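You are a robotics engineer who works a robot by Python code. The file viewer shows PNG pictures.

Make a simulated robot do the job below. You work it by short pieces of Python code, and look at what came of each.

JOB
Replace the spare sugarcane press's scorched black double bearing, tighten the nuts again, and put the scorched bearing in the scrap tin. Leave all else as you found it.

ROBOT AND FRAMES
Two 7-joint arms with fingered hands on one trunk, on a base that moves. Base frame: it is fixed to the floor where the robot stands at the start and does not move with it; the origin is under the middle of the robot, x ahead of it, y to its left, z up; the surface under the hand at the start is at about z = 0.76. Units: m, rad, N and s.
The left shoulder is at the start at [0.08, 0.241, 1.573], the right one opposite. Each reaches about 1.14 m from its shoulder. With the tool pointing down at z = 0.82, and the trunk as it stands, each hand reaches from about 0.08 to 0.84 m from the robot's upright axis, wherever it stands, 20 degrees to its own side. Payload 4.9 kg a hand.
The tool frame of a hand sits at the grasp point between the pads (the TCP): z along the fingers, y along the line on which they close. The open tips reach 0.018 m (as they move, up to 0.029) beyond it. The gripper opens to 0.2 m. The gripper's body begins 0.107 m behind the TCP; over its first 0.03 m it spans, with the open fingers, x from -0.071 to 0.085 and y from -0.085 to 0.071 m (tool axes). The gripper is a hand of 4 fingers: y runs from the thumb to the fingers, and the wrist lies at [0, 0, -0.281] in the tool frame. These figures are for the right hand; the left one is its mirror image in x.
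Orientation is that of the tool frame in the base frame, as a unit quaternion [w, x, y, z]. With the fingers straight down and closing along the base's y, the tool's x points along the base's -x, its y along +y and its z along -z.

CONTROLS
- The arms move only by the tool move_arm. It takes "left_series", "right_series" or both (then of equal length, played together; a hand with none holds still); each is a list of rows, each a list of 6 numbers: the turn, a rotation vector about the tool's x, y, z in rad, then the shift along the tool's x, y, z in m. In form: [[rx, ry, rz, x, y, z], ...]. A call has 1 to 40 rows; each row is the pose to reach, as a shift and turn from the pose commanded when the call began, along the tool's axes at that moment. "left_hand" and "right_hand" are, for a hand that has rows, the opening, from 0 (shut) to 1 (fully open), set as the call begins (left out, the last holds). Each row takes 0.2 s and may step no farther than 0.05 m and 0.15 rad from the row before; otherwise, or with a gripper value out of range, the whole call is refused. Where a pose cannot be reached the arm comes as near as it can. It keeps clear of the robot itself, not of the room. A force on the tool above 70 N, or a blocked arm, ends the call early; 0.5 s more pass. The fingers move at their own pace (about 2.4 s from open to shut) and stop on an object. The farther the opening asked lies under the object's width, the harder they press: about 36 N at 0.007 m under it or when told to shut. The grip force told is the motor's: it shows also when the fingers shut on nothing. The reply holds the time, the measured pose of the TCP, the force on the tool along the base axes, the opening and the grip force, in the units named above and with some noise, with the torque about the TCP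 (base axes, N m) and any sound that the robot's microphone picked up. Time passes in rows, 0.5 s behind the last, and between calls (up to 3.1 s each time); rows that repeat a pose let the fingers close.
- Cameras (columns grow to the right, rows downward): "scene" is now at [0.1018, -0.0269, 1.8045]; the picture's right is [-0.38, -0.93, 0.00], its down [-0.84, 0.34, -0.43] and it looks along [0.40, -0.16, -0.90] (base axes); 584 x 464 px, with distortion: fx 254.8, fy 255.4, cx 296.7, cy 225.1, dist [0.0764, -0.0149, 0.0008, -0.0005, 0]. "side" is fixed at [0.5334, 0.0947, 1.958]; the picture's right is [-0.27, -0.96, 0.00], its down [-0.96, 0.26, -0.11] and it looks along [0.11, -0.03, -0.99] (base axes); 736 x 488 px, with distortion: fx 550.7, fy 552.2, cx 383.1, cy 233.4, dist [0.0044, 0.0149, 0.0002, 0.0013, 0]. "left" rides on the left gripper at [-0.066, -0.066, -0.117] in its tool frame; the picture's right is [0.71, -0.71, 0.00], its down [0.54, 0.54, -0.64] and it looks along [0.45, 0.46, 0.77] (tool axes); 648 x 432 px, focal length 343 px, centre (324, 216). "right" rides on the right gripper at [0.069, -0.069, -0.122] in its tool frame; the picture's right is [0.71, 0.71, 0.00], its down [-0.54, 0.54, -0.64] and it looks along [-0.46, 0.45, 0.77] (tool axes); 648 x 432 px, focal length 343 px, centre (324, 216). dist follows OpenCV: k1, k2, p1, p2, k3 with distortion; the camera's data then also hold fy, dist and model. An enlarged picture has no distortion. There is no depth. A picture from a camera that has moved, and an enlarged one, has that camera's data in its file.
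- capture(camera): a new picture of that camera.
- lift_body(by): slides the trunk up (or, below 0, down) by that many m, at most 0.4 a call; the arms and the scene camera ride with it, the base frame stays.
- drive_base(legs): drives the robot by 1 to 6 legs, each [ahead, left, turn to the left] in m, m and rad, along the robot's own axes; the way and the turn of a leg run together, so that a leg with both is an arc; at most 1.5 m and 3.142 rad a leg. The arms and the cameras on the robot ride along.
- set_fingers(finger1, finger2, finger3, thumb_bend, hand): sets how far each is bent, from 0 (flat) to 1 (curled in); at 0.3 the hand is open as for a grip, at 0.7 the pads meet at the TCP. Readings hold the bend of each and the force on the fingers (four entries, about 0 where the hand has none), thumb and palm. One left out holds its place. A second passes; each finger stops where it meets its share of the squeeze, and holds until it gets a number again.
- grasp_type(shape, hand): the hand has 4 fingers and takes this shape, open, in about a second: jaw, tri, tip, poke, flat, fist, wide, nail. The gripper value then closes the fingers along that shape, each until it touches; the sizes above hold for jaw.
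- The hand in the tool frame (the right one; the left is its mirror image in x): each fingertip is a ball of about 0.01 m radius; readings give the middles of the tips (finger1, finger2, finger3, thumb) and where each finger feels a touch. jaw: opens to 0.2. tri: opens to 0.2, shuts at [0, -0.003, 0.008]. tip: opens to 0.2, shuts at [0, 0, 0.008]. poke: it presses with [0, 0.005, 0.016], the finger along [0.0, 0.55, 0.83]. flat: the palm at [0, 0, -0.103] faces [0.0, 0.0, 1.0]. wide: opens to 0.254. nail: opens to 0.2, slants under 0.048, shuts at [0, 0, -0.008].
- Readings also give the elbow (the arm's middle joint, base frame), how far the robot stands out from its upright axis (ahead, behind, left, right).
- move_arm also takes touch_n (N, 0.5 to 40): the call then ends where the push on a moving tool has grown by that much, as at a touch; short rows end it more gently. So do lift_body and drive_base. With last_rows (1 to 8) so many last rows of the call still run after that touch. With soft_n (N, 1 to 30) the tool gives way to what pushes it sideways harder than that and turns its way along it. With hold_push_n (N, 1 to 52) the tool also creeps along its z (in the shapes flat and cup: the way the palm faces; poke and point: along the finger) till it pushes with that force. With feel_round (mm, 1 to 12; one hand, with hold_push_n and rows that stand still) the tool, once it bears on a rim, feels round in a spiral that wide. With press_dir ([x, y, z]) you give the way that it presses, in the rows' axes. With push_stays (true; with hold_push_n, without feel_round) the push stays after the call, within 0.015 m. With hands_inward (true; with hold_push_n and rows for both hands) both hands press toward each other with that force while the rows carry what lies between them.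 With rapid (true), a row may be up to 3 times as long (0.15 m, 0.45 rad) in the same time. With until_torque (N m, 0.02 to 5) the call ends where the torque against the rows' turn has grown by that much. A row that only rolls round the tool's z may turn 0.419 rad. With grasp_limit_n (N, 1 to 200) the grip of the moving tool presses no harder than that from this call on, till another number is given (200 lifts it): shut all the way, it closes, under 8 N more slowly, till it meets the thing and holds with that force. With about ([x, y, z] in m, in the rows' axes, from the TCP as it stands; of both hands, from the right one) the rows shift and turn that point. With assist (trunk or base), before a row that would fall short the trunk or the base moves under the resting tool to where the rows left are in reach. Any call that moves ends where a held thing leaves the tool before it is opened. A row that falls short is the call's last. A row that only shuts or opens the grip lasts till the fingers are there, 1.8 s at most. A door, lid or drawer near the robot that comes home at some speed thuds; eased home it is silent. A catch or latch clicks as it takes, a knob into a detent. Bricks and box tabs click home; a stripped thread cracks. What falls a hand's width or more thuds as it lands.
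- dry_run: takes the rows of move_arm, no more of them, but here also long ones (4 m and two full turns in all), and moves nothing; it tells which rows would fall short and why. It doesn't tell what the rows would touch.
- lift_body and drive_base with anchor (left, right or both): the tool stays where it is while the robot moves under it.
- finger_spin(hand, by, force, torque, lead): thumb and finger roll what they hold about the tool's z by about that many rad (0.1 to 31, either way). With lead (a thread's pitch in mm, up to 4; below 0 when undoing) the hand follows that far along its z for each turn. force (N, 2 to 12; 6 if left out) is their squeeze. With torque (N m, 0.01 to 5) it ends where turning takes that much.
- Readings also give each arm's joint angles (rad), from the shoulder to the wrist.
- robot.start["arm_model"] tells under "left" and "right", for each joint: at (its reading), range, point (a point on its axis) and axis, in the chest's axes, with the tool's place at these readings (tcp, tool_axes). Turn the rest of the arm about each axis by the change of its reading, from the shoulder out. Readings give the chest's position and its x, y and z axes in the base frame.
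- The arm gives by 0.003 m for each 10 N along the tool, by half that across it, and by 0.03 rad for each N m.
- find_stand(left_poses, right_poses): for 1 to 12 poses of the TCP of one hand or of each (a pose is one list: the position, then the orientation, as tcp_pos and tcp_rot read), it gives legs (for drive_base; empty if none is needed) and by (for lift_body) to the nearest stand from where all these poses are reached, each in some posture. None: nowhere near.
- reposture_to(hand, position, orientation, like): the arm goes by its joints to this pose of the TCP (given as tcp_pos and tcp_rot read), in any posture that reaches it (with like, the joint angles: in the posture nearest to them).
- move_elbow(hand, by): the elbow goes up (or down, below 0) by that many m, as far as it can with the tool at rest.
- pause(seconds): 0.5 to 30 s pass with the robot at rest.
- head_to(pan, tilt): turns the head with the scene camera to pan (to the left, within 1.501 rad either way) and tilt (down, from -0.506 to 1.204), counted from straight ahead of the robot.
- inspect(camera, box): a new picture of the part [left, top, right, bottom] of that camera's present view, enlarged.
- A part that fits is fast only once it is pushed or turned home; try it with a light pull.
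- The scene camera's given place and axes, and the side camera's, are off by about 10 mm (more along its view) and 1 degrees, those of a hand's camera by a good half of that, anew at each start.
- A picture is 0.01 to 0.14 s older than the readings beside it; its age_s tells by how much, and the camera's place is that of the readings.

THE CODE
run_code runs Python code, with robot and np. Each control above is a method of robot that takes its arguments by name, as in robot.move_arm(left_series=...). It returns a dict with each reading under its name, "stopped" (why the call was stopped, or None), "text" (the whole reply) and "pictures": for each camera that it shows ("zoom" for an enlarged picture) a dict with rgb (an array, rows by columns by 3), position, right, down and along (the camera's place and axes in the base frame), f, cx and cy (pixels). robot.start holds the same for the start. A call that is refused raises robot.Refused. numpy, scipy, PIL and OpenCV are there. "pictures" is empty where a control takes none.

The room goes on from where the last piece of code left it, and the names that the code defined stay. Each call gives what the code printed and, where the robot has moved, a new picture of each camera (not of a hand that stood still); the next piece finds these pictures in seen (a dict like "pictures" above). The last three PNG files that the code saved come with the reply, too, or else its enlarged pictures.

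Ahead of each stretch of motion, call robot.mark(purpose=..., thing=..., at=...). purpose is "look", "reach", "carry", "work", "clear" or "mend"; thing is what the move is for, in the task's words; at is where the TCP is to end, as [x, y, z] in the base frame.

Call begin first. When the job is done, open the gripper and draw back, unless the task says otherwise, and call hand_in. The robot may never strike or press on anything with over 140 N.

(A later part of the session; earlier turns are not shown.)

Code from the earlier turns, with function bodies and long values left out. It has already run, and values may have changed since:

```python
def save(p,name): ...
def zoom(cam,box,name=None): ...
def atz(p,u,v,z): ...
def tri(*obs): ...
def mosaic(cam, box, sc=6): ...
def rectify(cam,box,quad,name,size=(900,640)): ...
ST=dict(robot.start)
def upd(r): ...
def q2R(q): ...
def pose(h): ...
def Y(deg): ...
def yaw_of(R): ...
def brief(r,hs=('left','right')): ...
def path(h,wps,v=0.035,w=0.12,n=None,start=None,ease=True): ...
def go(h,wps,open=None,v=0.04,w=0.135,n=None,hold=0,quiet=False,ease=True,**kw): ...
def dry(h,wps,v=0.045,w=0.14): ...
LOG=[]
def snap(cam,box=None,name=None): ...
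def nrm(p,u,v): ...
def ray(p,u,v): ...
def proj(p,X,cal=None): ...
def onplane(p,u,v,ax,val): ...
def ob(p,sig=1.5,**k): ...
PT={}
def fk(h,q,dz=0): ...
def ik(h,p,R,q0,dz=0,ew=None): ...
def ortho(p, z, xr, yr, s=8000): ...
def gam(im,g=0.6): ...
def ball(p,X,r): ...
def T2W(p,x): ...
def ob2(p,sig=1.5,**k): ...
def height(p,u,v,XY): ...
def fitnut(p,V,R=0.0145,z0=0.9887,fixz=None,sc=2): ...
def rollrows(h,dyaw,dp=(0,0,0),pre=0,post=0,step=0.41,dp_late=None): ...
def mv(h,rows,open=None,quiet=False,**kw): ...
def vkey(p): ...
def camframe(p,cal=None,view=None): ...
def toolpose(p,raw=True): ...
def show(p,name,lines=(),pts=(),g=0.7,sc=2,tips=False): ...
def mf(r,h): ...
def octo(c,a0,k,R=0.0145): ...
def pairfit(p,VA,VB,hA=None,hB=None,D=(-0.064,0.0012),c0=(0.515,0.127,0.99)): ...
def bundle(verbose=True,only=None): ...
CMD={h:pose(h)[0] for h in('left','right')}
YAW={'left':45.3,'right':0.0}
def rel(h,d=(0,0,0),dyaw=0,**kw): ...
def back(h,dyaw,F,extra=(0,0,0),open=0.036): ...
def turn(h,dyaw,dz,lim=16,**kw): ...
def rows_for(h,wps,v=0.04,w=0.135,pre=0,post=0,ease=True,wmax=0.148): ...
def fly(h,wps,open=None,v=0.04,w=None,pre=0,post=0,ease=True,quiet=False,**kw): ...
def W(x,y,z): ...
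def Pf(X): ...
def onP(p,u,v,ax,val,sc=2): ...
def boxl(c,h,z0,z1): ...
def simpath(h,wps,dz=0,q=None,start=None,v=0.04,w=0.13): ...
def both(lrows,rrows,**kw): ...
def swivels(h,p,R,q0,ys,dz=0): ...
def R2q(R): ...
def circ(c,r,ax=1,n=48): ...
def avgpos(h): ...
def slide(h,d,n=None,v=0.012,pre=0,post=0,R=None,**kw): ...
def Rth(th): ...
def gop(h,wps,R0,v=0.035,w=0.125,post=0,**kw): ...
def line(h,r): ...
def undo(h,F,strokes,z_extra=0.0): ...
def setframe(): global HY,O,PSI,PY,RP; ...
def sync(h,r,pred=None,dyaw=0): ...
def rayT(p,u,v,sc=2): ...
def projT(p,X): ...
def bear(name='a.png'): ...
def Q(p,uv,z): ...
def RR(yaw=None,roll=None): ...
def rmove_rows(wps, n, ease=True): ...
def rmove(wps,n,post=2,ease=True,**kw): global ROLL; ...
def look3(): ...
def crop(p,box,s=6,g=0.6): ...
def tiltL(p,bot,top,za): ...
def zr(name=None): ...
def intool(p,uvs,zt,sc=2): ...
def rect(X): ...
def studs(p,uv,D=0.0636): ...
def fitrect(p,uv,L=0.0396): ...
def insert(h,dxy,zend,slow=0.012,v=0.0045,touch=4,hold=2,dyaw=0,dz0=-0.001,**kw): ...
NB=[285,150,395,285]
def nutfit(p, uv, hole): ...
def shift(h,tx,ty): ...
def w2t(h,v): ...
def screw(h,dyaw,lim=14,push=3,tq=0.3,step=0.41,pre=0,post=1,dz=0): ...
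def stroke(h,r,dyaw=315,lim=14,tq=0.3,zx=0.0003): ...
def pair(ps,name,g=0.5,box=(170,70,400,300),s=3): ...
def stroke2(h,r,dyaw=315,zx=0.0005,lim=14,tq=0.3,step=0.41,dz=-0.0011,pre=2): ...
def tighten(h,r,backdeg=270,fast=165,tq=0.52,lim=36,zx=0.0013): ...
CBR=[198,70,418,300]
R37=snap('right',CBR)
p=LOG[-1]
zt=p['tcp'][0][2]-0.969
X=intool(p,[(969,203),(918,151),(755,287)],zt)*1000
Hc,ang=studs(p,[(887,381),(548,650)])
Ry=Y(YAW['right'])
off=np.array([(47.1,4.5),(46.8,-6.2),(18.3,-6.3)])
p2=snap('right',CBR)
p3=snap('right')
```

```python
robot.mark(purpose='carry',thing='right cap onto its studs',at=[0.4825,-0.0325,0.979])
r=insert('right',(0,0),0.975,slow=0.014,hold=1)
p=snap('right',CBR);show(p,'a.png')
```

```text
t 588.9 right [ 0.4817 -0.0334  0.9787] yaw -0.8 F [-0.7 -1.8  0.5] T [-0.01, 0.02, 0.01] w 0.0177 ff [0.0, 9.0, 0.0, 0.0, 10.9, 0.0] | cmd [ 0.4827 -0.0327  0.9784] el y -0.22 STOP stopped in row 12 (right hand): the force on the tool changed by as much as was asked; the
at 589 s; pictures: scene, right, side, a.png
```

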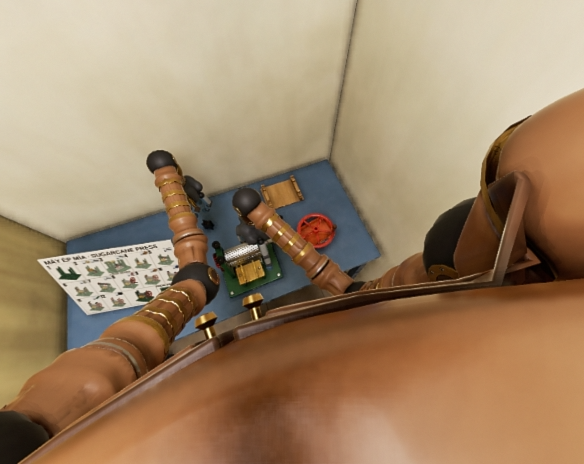

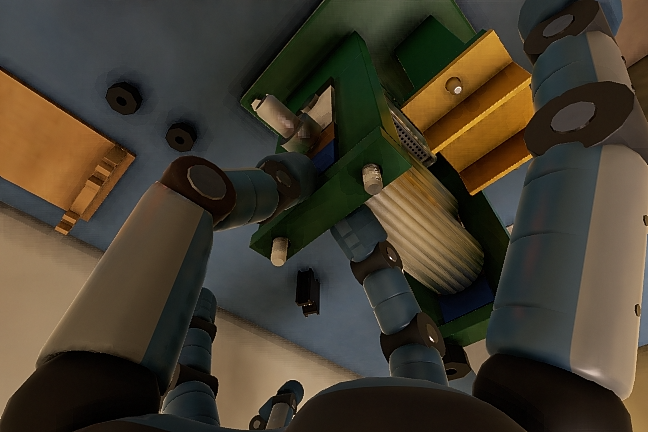

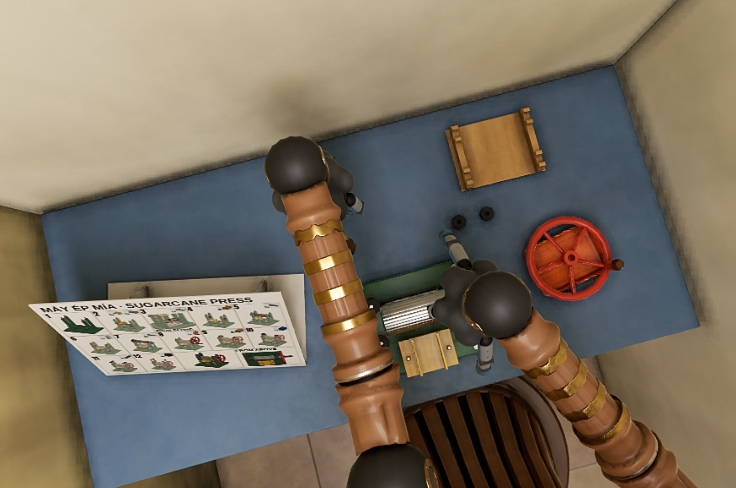

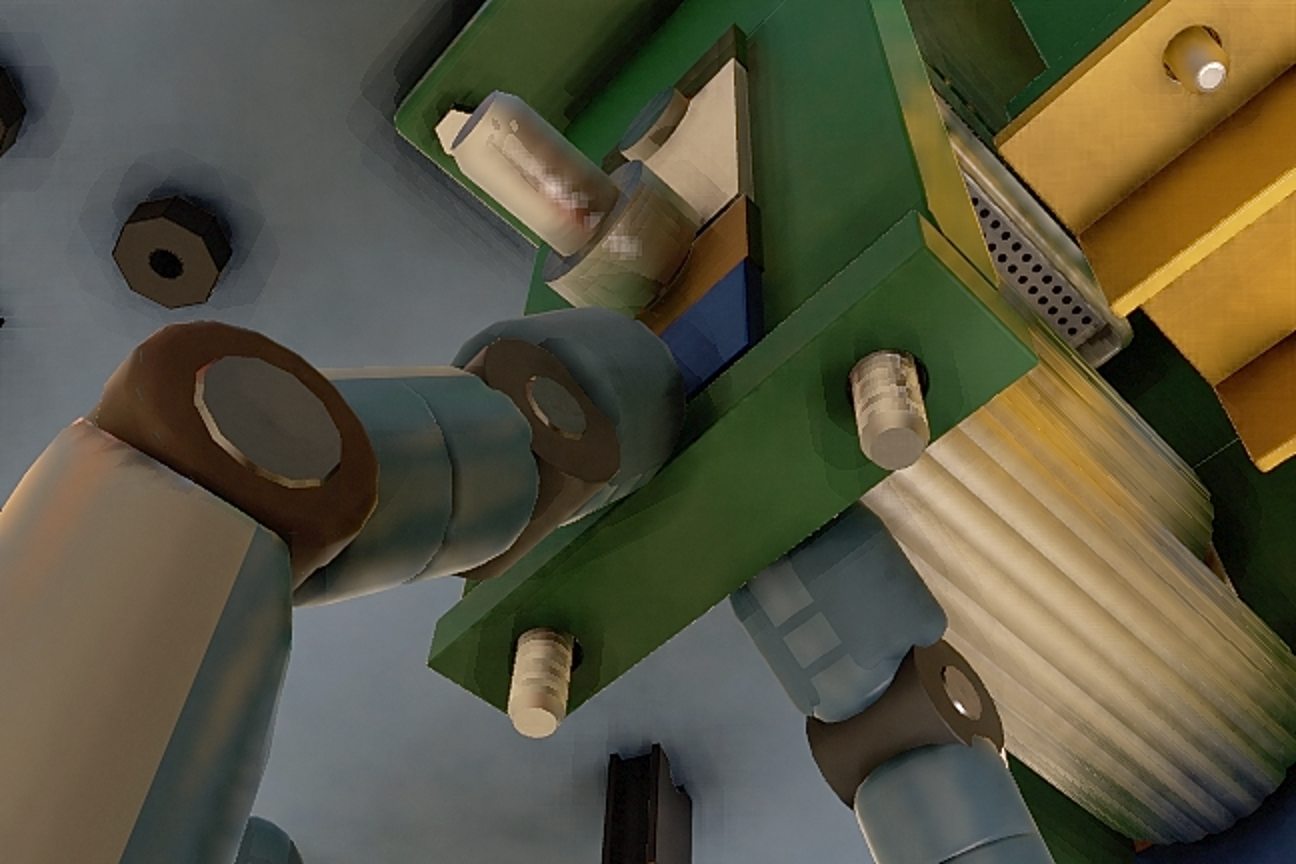

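```python
c,a=studs(p,[(897,447),(537,722)]);print('stud tips in tool',c*1000,a, 'cap holes zt 2.0 → studs above cap', 2.0-c[2]*1000)
robot.mark(purpose='clear',thing='right cap',at=[0.58,-0.08,1.025])
h='right'
c0=CMD[h].copy()
r=fly(h,[np.r_[c0+[0,0,0.012],YAW[h]],np.r_[c0+[0.003,-0.002,0.04],YAW[h]+2],[0.53,-0.058,1.035,12],[0.59,-0.085,1.02,25]],open=0.04,pre=2,v=0.035)
assert r['stopped'] is None
r=upd(robot.grasp_type(shape='jaw',hand='right'));print(r['stopped'])
robot.mark(purpose='reach',thing='far right nut',at=[0.6373,-0.099,0.781])
r=fly(h,[[0.625,-0.097,0.985,35],[0.6373,-0.099,0.92,47],[0.6373,-0.099,0.85,55],[0.6373,-0.099,0.803,55]],open=0.045,v=0.028,post=1)
print(NB)
p=snap('right',NB);show(p,'a.png',tips=True)
```

```text
stud tips in tool [ -0.6895   2.0761 -11.7555] 179.7644275608224 cap holes zt 2.0 → studs above cap 13.755542818590973
t 592.2 right [ 0.5873 -0.0863  1.0193] yaw 25.0 F [ 0.   0.9 -1.1] T [-0.04, -0.01, 0.0] w 0.0405 ff [0.0, 0.0, 0.0, 0.1, 0.1, 0.0] | cmd [ 0.5893 -0.0853  1.0198] el y -0.22 
None
t 595.9 right [ 0.6386 -0.0965  0.8038] yaw 55.0 F [-0.2  0.7  0.3] T [-0.01, -0.02, 0.01] w 0.0536 ff [0.0, 0.0, 0.0, 0.0, 0.0, 0.1] | cmd [ 0.6378 -0.0983  0.8034] el y -0.22 
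[285, 150, 395, 285]
at 596 s; pictures: scene, right, side, a.png
```

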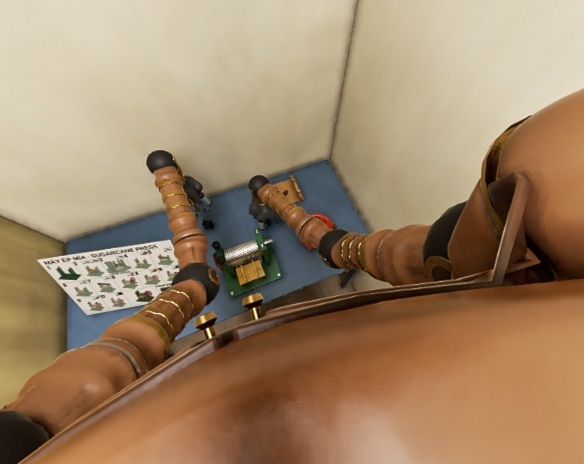

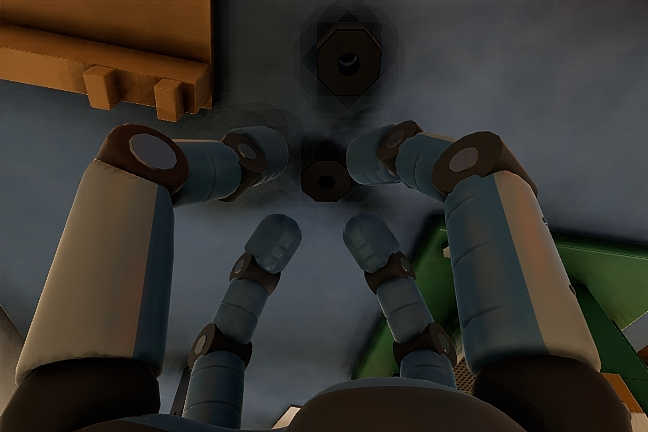

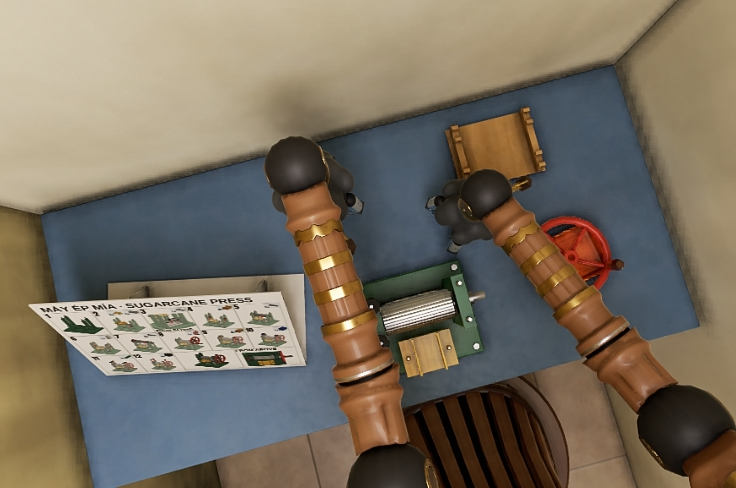

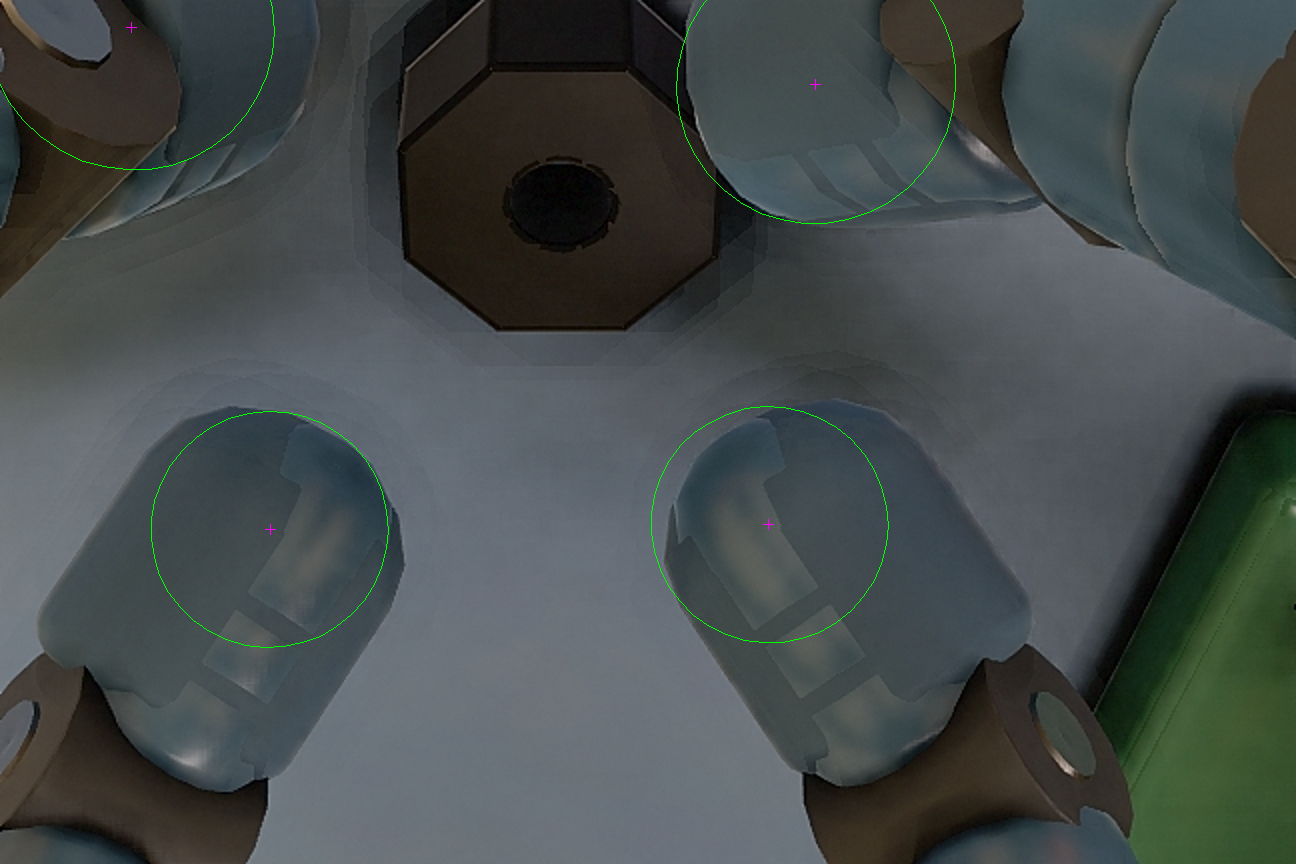

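```python
print(nutfit(p,[(491,69),(628,69),(716,256),(625,328),(498,328),(406,259),(400,150)],(561,204)))
print(p['tips'].round(4), avgpos('right'))
```

```text
(array([ 1.7,  2.9, 25.3]), np.float64(-0.1))
[[ 0.0307 -0.0001  0.0071]
 [-0.0004  0.0297  0.007 ]
 [-0.0305 -0.0001  0.007 ]
 [ 0.0003 -0.0385  0.0062]] [ 0.639  -0.0968  0.8044]
at 596 s; pictures: none, as the robot has not moved
```

```python
h='right'
c=CMD[h]+shift(h,0.0017,0.0009)*0.6
r=fly(h,[np.r_[c[:2],0.781,55]],v=0.009)
assert r['stopped'] is None
r=mv(h,[[0.]*6]*3,open=0.0,grasp_limit_n=14,quiet=True);sync(h,r,CMD[h]);line(h,r)
assert 0.02<r['right_width']<0.031
robot.mark(purpose='carry',thing='far right nut to its stud',at=[0.5146,-0.0321,1.015])
c=CMD[h].copy();s=PT['sRF']
r=fly(h,[np.r_[c[:2],0.80,55],[c[0]-0.003,c[1]+0.002,0.90,66],[0.61,-0.085,1.0,80],[0.555,-0.052,1.035,92],[s[0]+0.003,s[1]-0.002,1.028,97],[s[0],s[1],1.015,97]],v=0.035,post=1)
p=snap('right',[243,110,453,290]);show(p,'a.png')
p1=snap('right');show(p1,'b.png')
```

```text
t 597.2 right [ 0.6383 -0.1     0.7804] yaw 55.0 F [-0.3  0.3  0.4] T [-0.02, -0.01, 0.0] w 0.0456 ff [0.0, 0.0, 0.1, 0.0, 0.0, 0.1] | cmd [ 0.6373 -0.0989  0.7807] el y -0.22 
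t 598.9 right [ 0.6384 -0.1     0.7805] yaw 55.0 F [-0.1  0.   0.4] T [0.01, 0.0, -0.05] w 0.0227 ff [8.9, 9.7, 8.2, 0.0, 10.0, 0.1] | cmd [ 0.6378 -0.0989  0.7806] el y -0.22 
t 601.6 right [ 0.5134 -0.0335  1.0161] yaw 97.0 F [-0.2 -0.1  0. ] T [0.02, -0.01, 0.03] w 0.0227 ff [12.3, 13.3, 11.4, 0.0, 13.5, 0.0] | cmd [ 0.5141 -0.0325  1.0153] el y -0.22
at 602 s; pictures: scene, right, side, a.png, b.png
```

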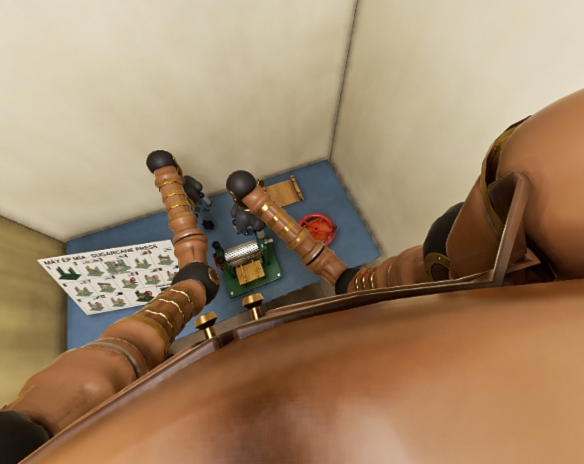

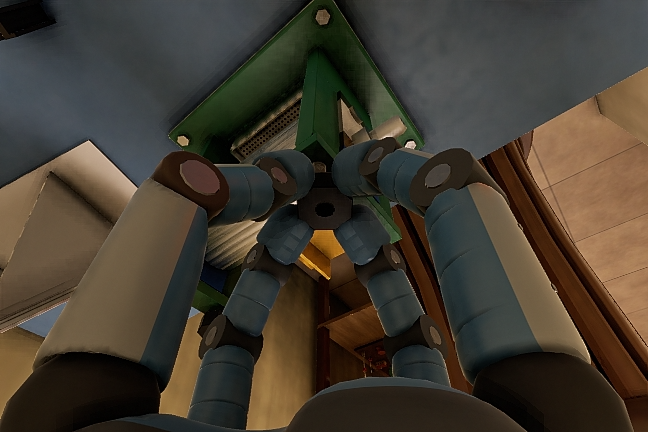

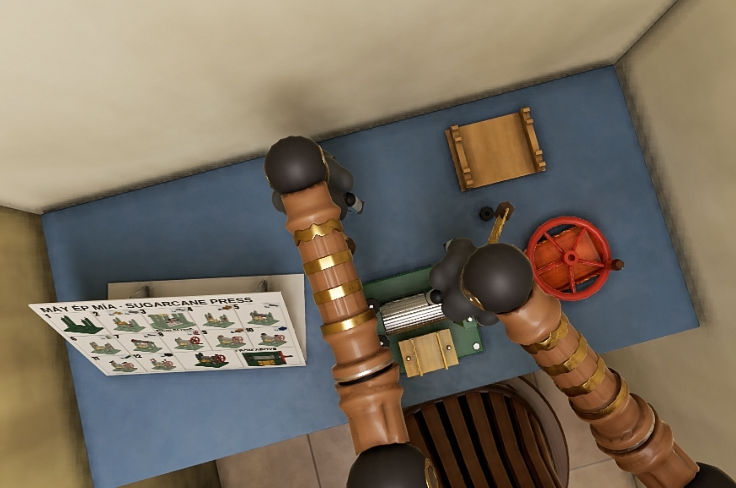

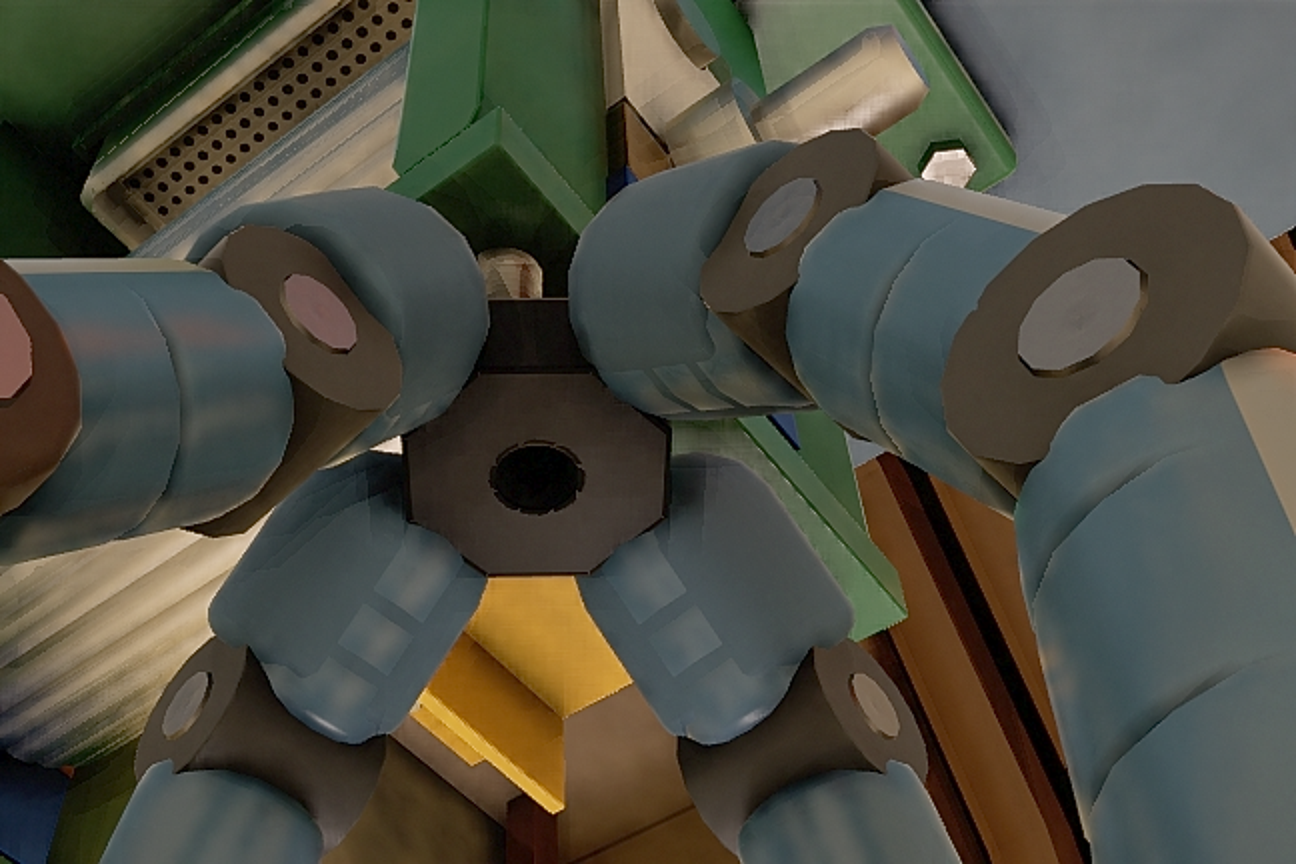

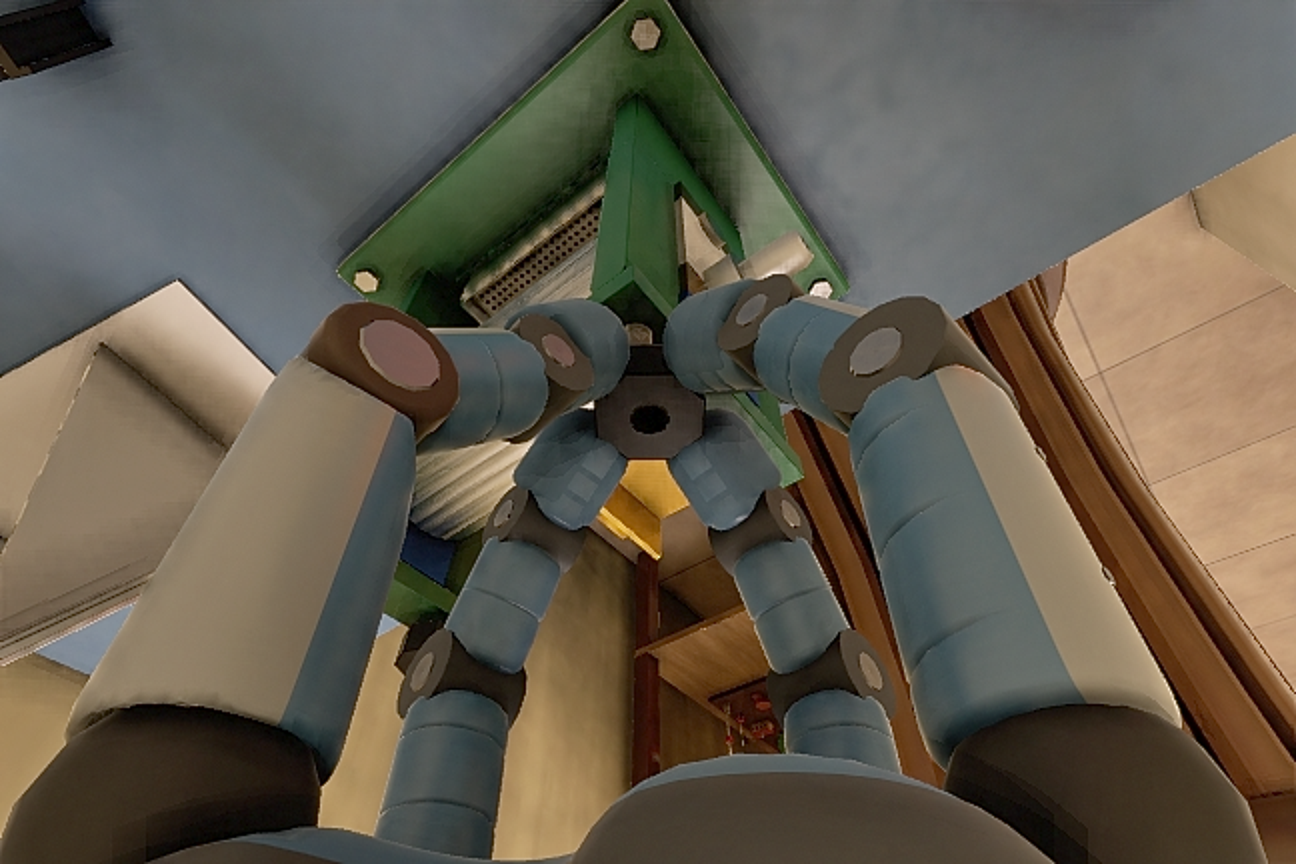

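```python
n,a=nutfit(p,[(477,374),(597,374),(669,432),(667,517),(590,574),(486,574),(409,519),(405,437)],(537,478));print(n,a)
z=avgpos('right')[2];print(avgpos('right'))
for zt in (z-0.977-0.001,z-0.977,z-0.977+0.001):
    X=intool(p,[(499,141),(905,617),(855,640),(510,249),(478,275),(543,275)],zt)*1000
    print(round(zt,4),X[:,:2].round(1).tolist(),np.linalg.norm(X[1]-X[0]).round(1),np.linalg.norm(X[2]-X[1]).round(1))
pz=snap('right',[295,140,355,200]);show(pz,'a.png',g=0.55)
```

```text
[0.6 2.8 2.1] -0.1
[ 0.513  -0.0335  1.016 ]
0.038 [[11.6, -14.0], [-1.5, 77.9], [-9.3, 76.4], [2.4, -3.4], [-2.8, -3.7], [2.6, 1.8]] 92.8 7.9
0.039 [[11.2, -13.7], [-2.0, 78.8], [-9.8, 77.3], [2.0, -3.0], [-3.3, -3.3], [2.2, 2.3]] 93.4 8.0
0.04 [[10.9, -13.3], [-2.5, 79.7], [-10.3, 78.2], [1.6, -2.6], [-3.7, -2.9], [1.8, 2.7]] 93.9 8.0
at 602 s; pictures: a.png
```

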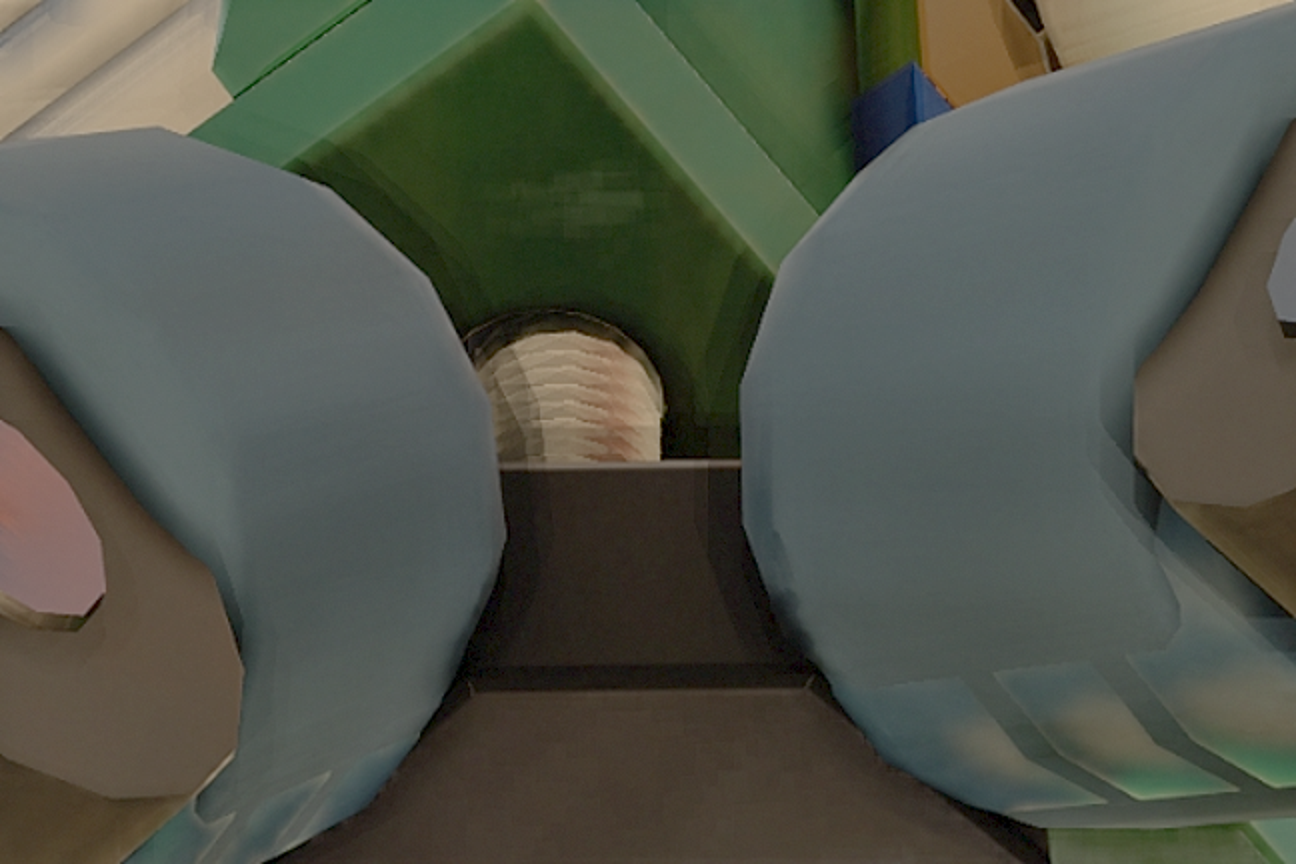

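```python
from scipy.optimize import least_squares
def footfit(p,uv,zt,rad):
    X=intool(p,uv,zt)[:,:2]
    s=least_squares(lambda c:np.linalg.norm(X-c,axis=1)-rad,X.mean(0)+[-0.002,0.002]);return (s.x*1000).round(2),(s.fun*1000).round(2)
for zt in (0.038,0.039,0.040):
    print(zt,'stud',footfit(pz,[(490,370),(520,343),(570,332),(620,345),(650,378),(661,415)],zt,0.004),'hole',footfit(pz,[(470,335),(510,316),(555,310),(610,324),(650,360),(665,405)],zt,0.00475))
print(studs(LOG[-7],[(897,447),(537,722)]) if False else '')
print([ (q['id'],q['cam']) for q in LOG[-9:]])
```

```text
0.038 stud (array([-1.07, -0.04]), array([-0.22, -0.01,  0.09,  0.12, -0.09, -0.17])) hole (array([-1.31, -0.77]), array([-0.03, -0.04,  0.01,  0.06,  0.01, -0.07]))
0.039 stud (array([-1.5 ,  0.37]), array([-0.21, -0.01,  0.09,  0.12, -0.09, -0.16])) hole (array([-1.74, -0.36]), array([-0.02, -0.04,  0.01,  0.05,  0.01, -0.06]))
0.04 stud (array([-1.93,  0.79]), array([-0.2 , -0.01,  0.08,  0.11, -0.09, -0.15])) hole (array([-2.17,  0.06]), array([-0.01, -0.04,  0.  ,  0.05,  0.01, -0.05]))

[(222, 'right'), (223, 'right'), (224, 'right'), (225, 'right'), (226, 'right'), (227, 'right'), (228, 'right'), (229, 'right'), (230, 'right')]
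at 602 s; pictures: none, as the robot has not moved
```

```python
print(p['tips'].round(4))
h='right'
d=shift(h,-0.0021,-0.0024)*0.6
r=insert(h,d[:2],0.994,slow=0.025,touch=6)
BRN=[263,150,373,285]
p=snap('right',BRN);show(p,'a.png')
```

```text
[[ 0.0211 -0.0002  0.0085]
 [ 0.0003  0.0217  0.0085]
 [-0.0202  0.0006  0.0072]
 [ 0.     -0.0179  0.0081]]
t 603.4 right [ 0.5133 -0.0321  1.011 ] yaw 96.8 F [-0.5  0.7  1.1] T [-0.02, 0.01, -0.03] w 0.023 ff [13.6, 14.1, 12.5, 0.1, 14.4, 0.0] | cmd [ 0.5141 -0.0315  1.0116] el y -0.22 STOP stopped in row 6 (right hand): the force on the tool changed by as much as was asked; the
at 603 s; pictures: scene, right, side, a.png
```

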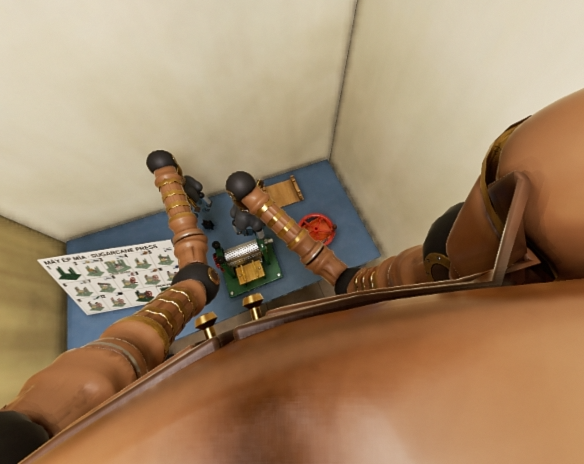

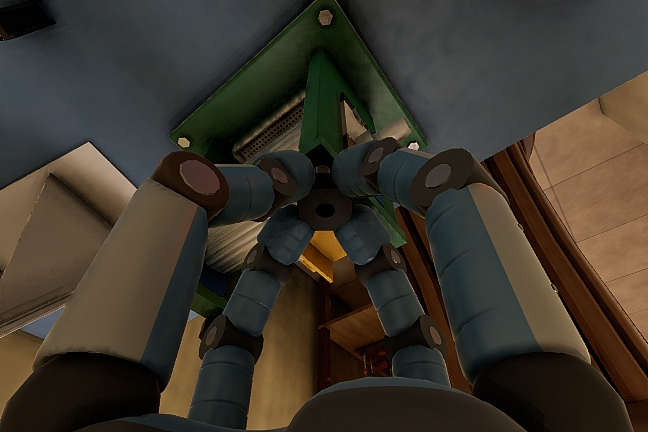

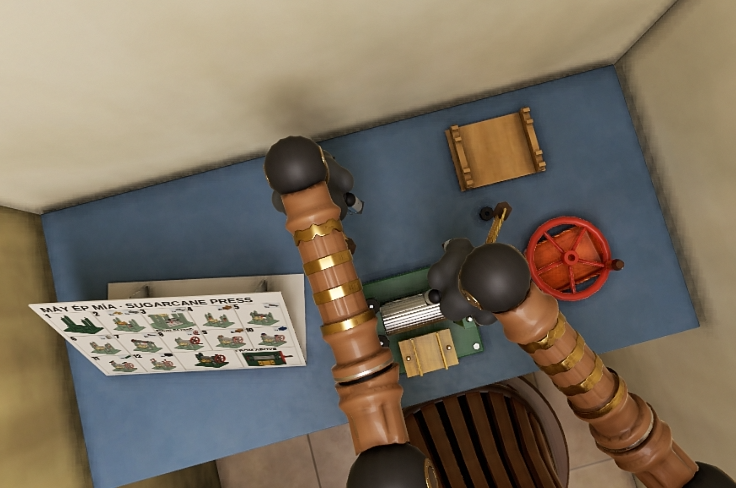

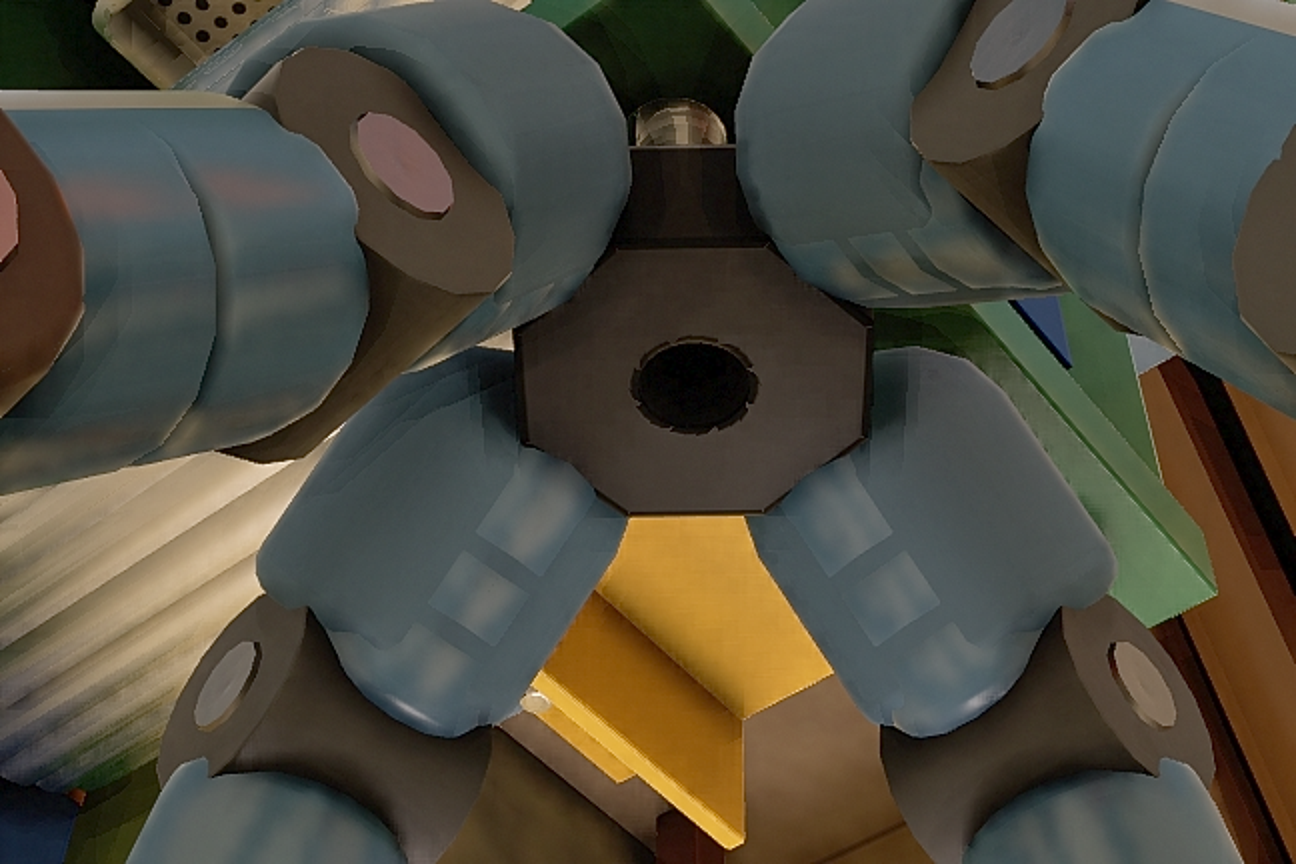

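```python
n,a=nutfit(p,[(616,247),(768,247),(869,325),(866,437),(763,513),(628,513),(523,440),(519,328)],(695,385));print(n,a)
pz=snap('right',[300,150,348,190]);show(pz,'a.png',g=0.5)
# nut bottom edge depth
for zt in (0.018,0.019,0.020,0.021):
    X=intool(p,[(690,146)],zt)[0]*1000;Xt=intool(p,[(690,247)],n[2]/1000)[0]*1000;print(zt,X.round(1),Xt.round(1))
```

```text
[0.2 3.4 2.5] -0.1
0.018 [ 8.5 -5.2 18. ] [ 9.3 -6.1  2.5]
0.019 [ 8.  -4.8 19. ] [ 9.3 -6.1  2.5]
0.02 [ 7.6 -4.3 20. ] [ 9.3 -6.1  2.5]
0.021 [ 7.1 -3.9 21. ] [ 9.3 -6.1  2.5]
at 603 s; pictures: a.png
```

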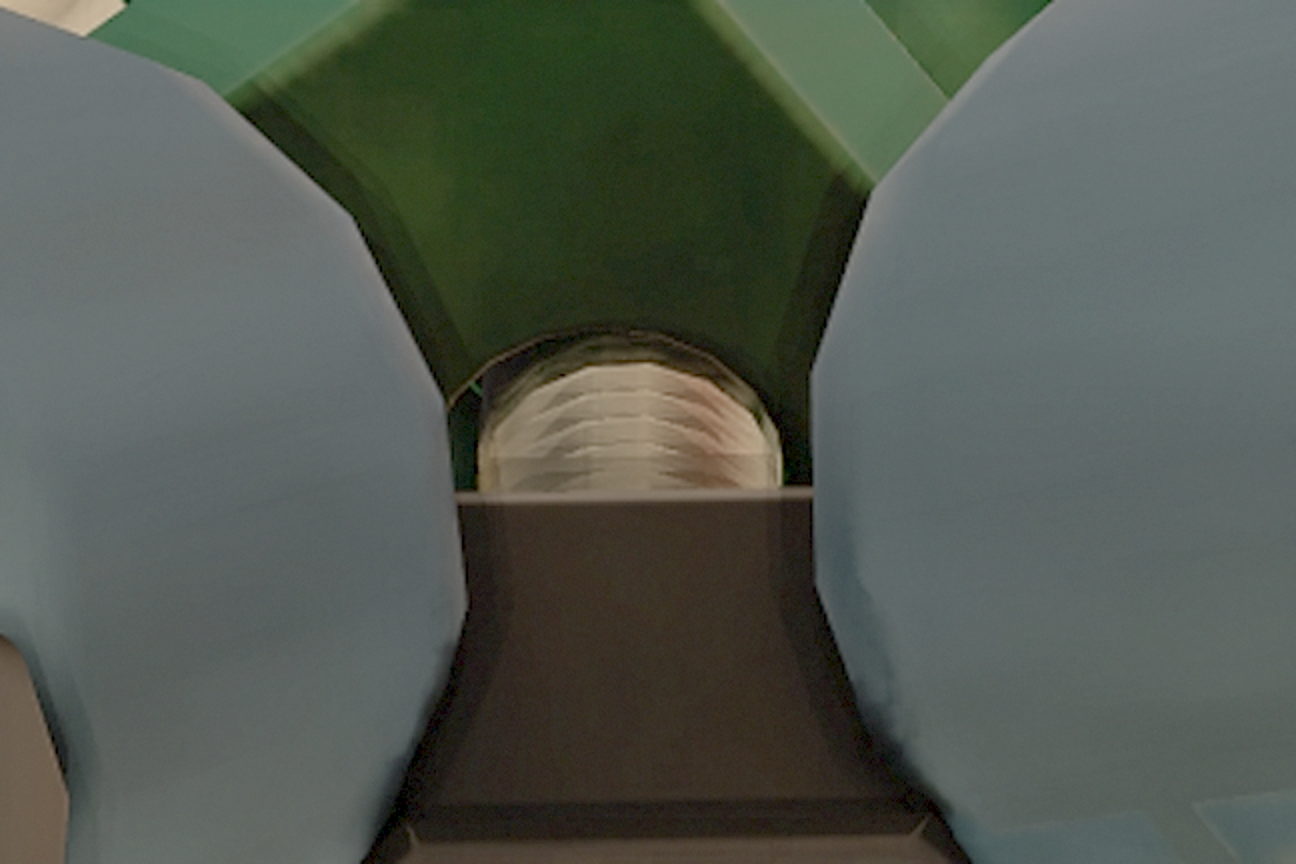

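```python
for zt in (0.0326,0.0336,0.0346):
    print(zt,'stud',footfit(pz,[(480,460),(495,415),(550,378),(630,362),(700,375),(765,425),(781,470)],zt,0.004),'hole',footfit(pz,[(450,405),(490,365),(560,335),(630,328),(700,345),(760,395),(783,450)],zt,0.00475))
X=intool(pz,[(479,480),(781,480)],0.032)*1000;print(X, np.linalg.norm(X[1]-X[0]))
X=intool(p,[(1217,596),(1152,628)],0.0336)*1000;print(X)
```

```text
0.0326 stud (array([1.25, 0.78]), array([-0.05,  0.14, -0.02, -0.08, -0.01,  0.07,  0.01])) hole (array([1.03, 0.28]), array([-0.01, -0.03, -0.06,  0.02,  0.09,  0.02, -0.11]))
0.0336 stud (array([0.81, 1.21]), array([-0.03,  0.15, -0.02, -0.09, -0.02,  0.08,  0.03])) hole (array([0.6, 0.7]), array([ 0.  , -0.02, -0.07,  0.01,  0.09,  0.02, -0.09]))
0.0346 stud (array([0.37, 1.64]), array([-0.01,  0.16, -0.02, -0.09, -0.02,  0.09,  0.05])) hole (array([0.16, 1.13]), array([ 0.02, -0.02, -0.07,  0.  ,  0.08,  0.03, -0.08]))
[[-0.9174 -2.4862 32.    ]
 [ 4.5477  3.0722 32.    ]] 7.795003204909303
[[ 0.4205 79.9261 33.6   ]
 [-7.2525 78.8657 33.6   ]]
at 603 s; pictures: none, as the robot has not moved
```

```python
d=shift(h,0.0003,-0.0018)
r=insert(h,d[:2],0.994,slow=0.025,touch=6,dz0=0)
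p=snap('right',BRN);show(p,'a.png')
```

```text
t 605.7 right [ 0.5158 -0.0326  1.0008] yaw 96.9 F [-0.4 -0.7  0.7] T [-0.04, 0.03, -0.02] w 0.0225 ff [14.4, 14.0, 11.8, 0.0, 14.2, 0.1] | cmd [ 0.5162 -0.0322  1.0015] el y -0.22 STOP stopped in row 9 (right hand): the force on the tool changed by as much as was asked; the
at 606 s; pictures: scene, right, side, a.png
```

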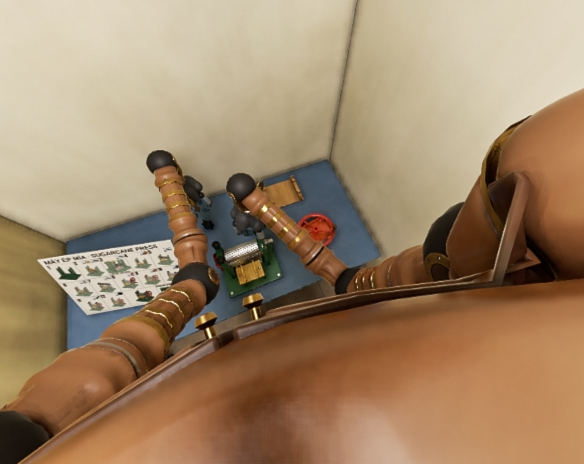

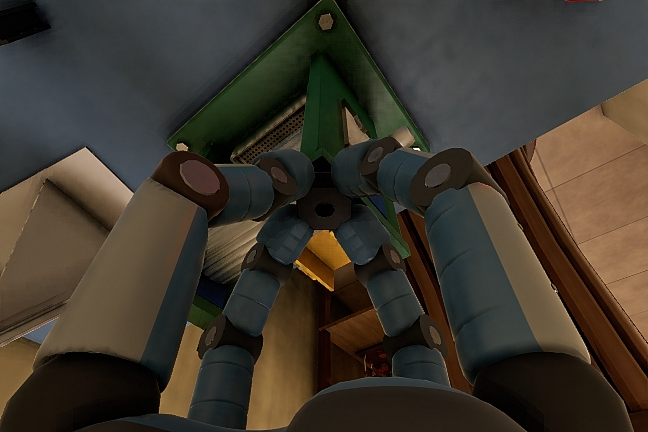

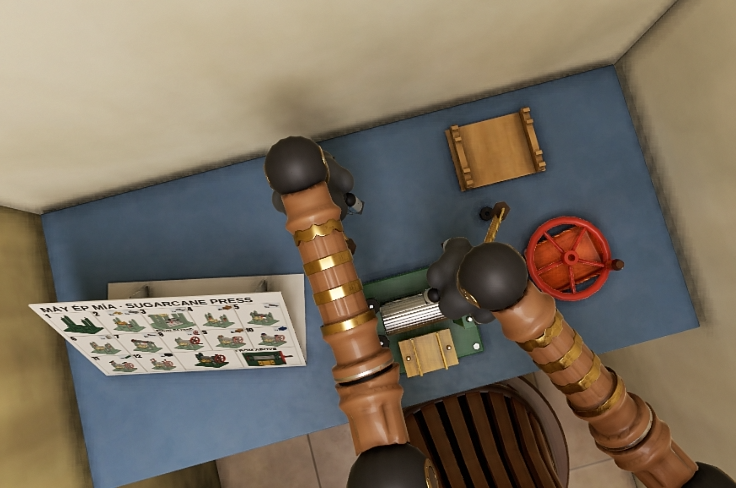

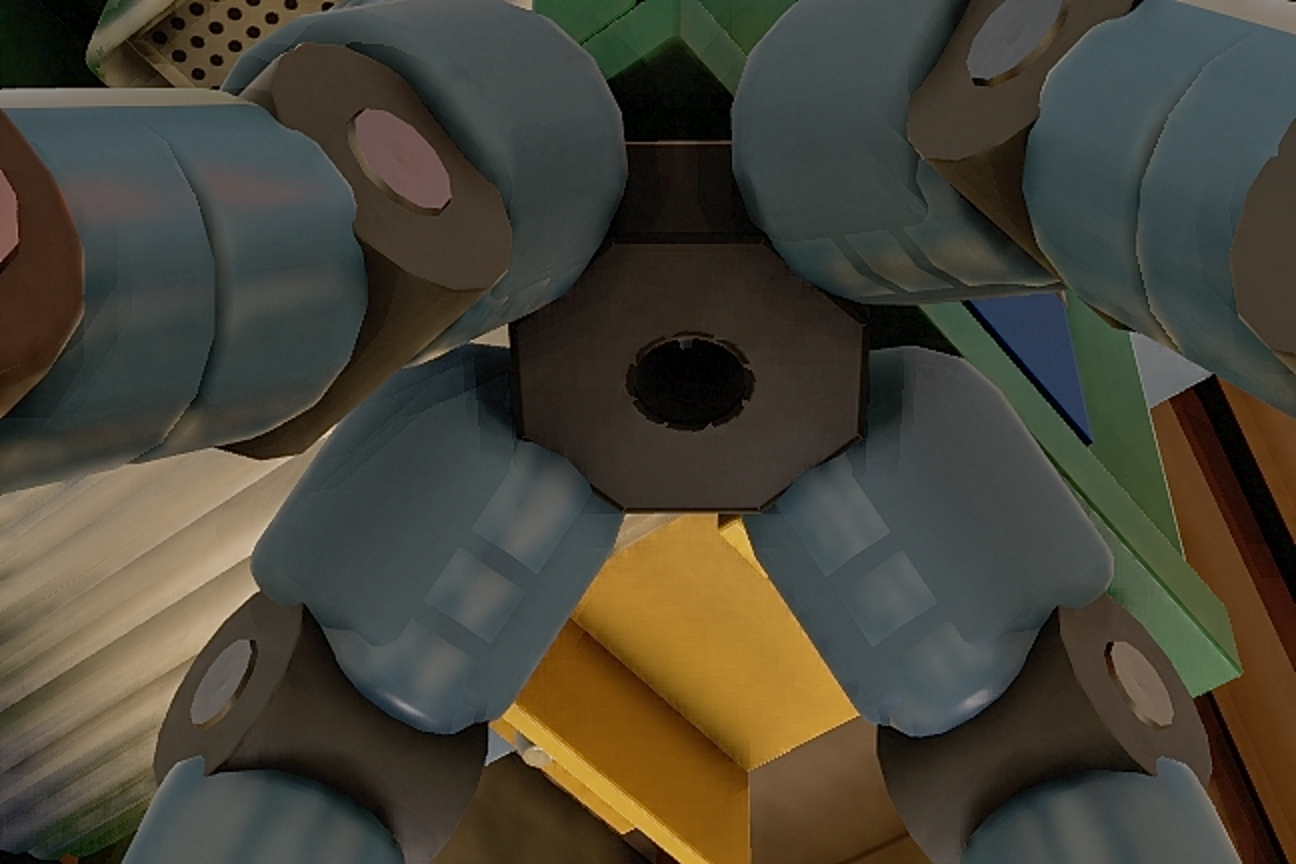

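```python
robot.mark(purpose='work',thing='far right nut: screw it down and tighten',at=[0.5155,-0.0322,0.997])
print(ST['right_joint angles'])
r=screw(h,-313)
print(ST['right_joint angles'])
p=snap('right',BRN);show(p,'a.png')
```

```text
[0.012, 0.08, -0.49, 1.819, 0.044, -1.885, -2.773]
t 610.7 right [ 0.5144 -0.0314  0.9998] yaw 504.0 F [-0.8 -1.3  2.1] T [-0.05, -0.02, 0.0] w 0.0219 ff [13.9, 14.6, 11.3, 0.2, 13.4, 0.0] | cmd [ 0.515  -0.0305  0.9991] el y -0.21 
   turned 407.1
[-0.26, 0.072, -0.206, 1.817, 0.012, -1.881, 2.669]
at 611 s; pictures: scene, right, side, a.png
```

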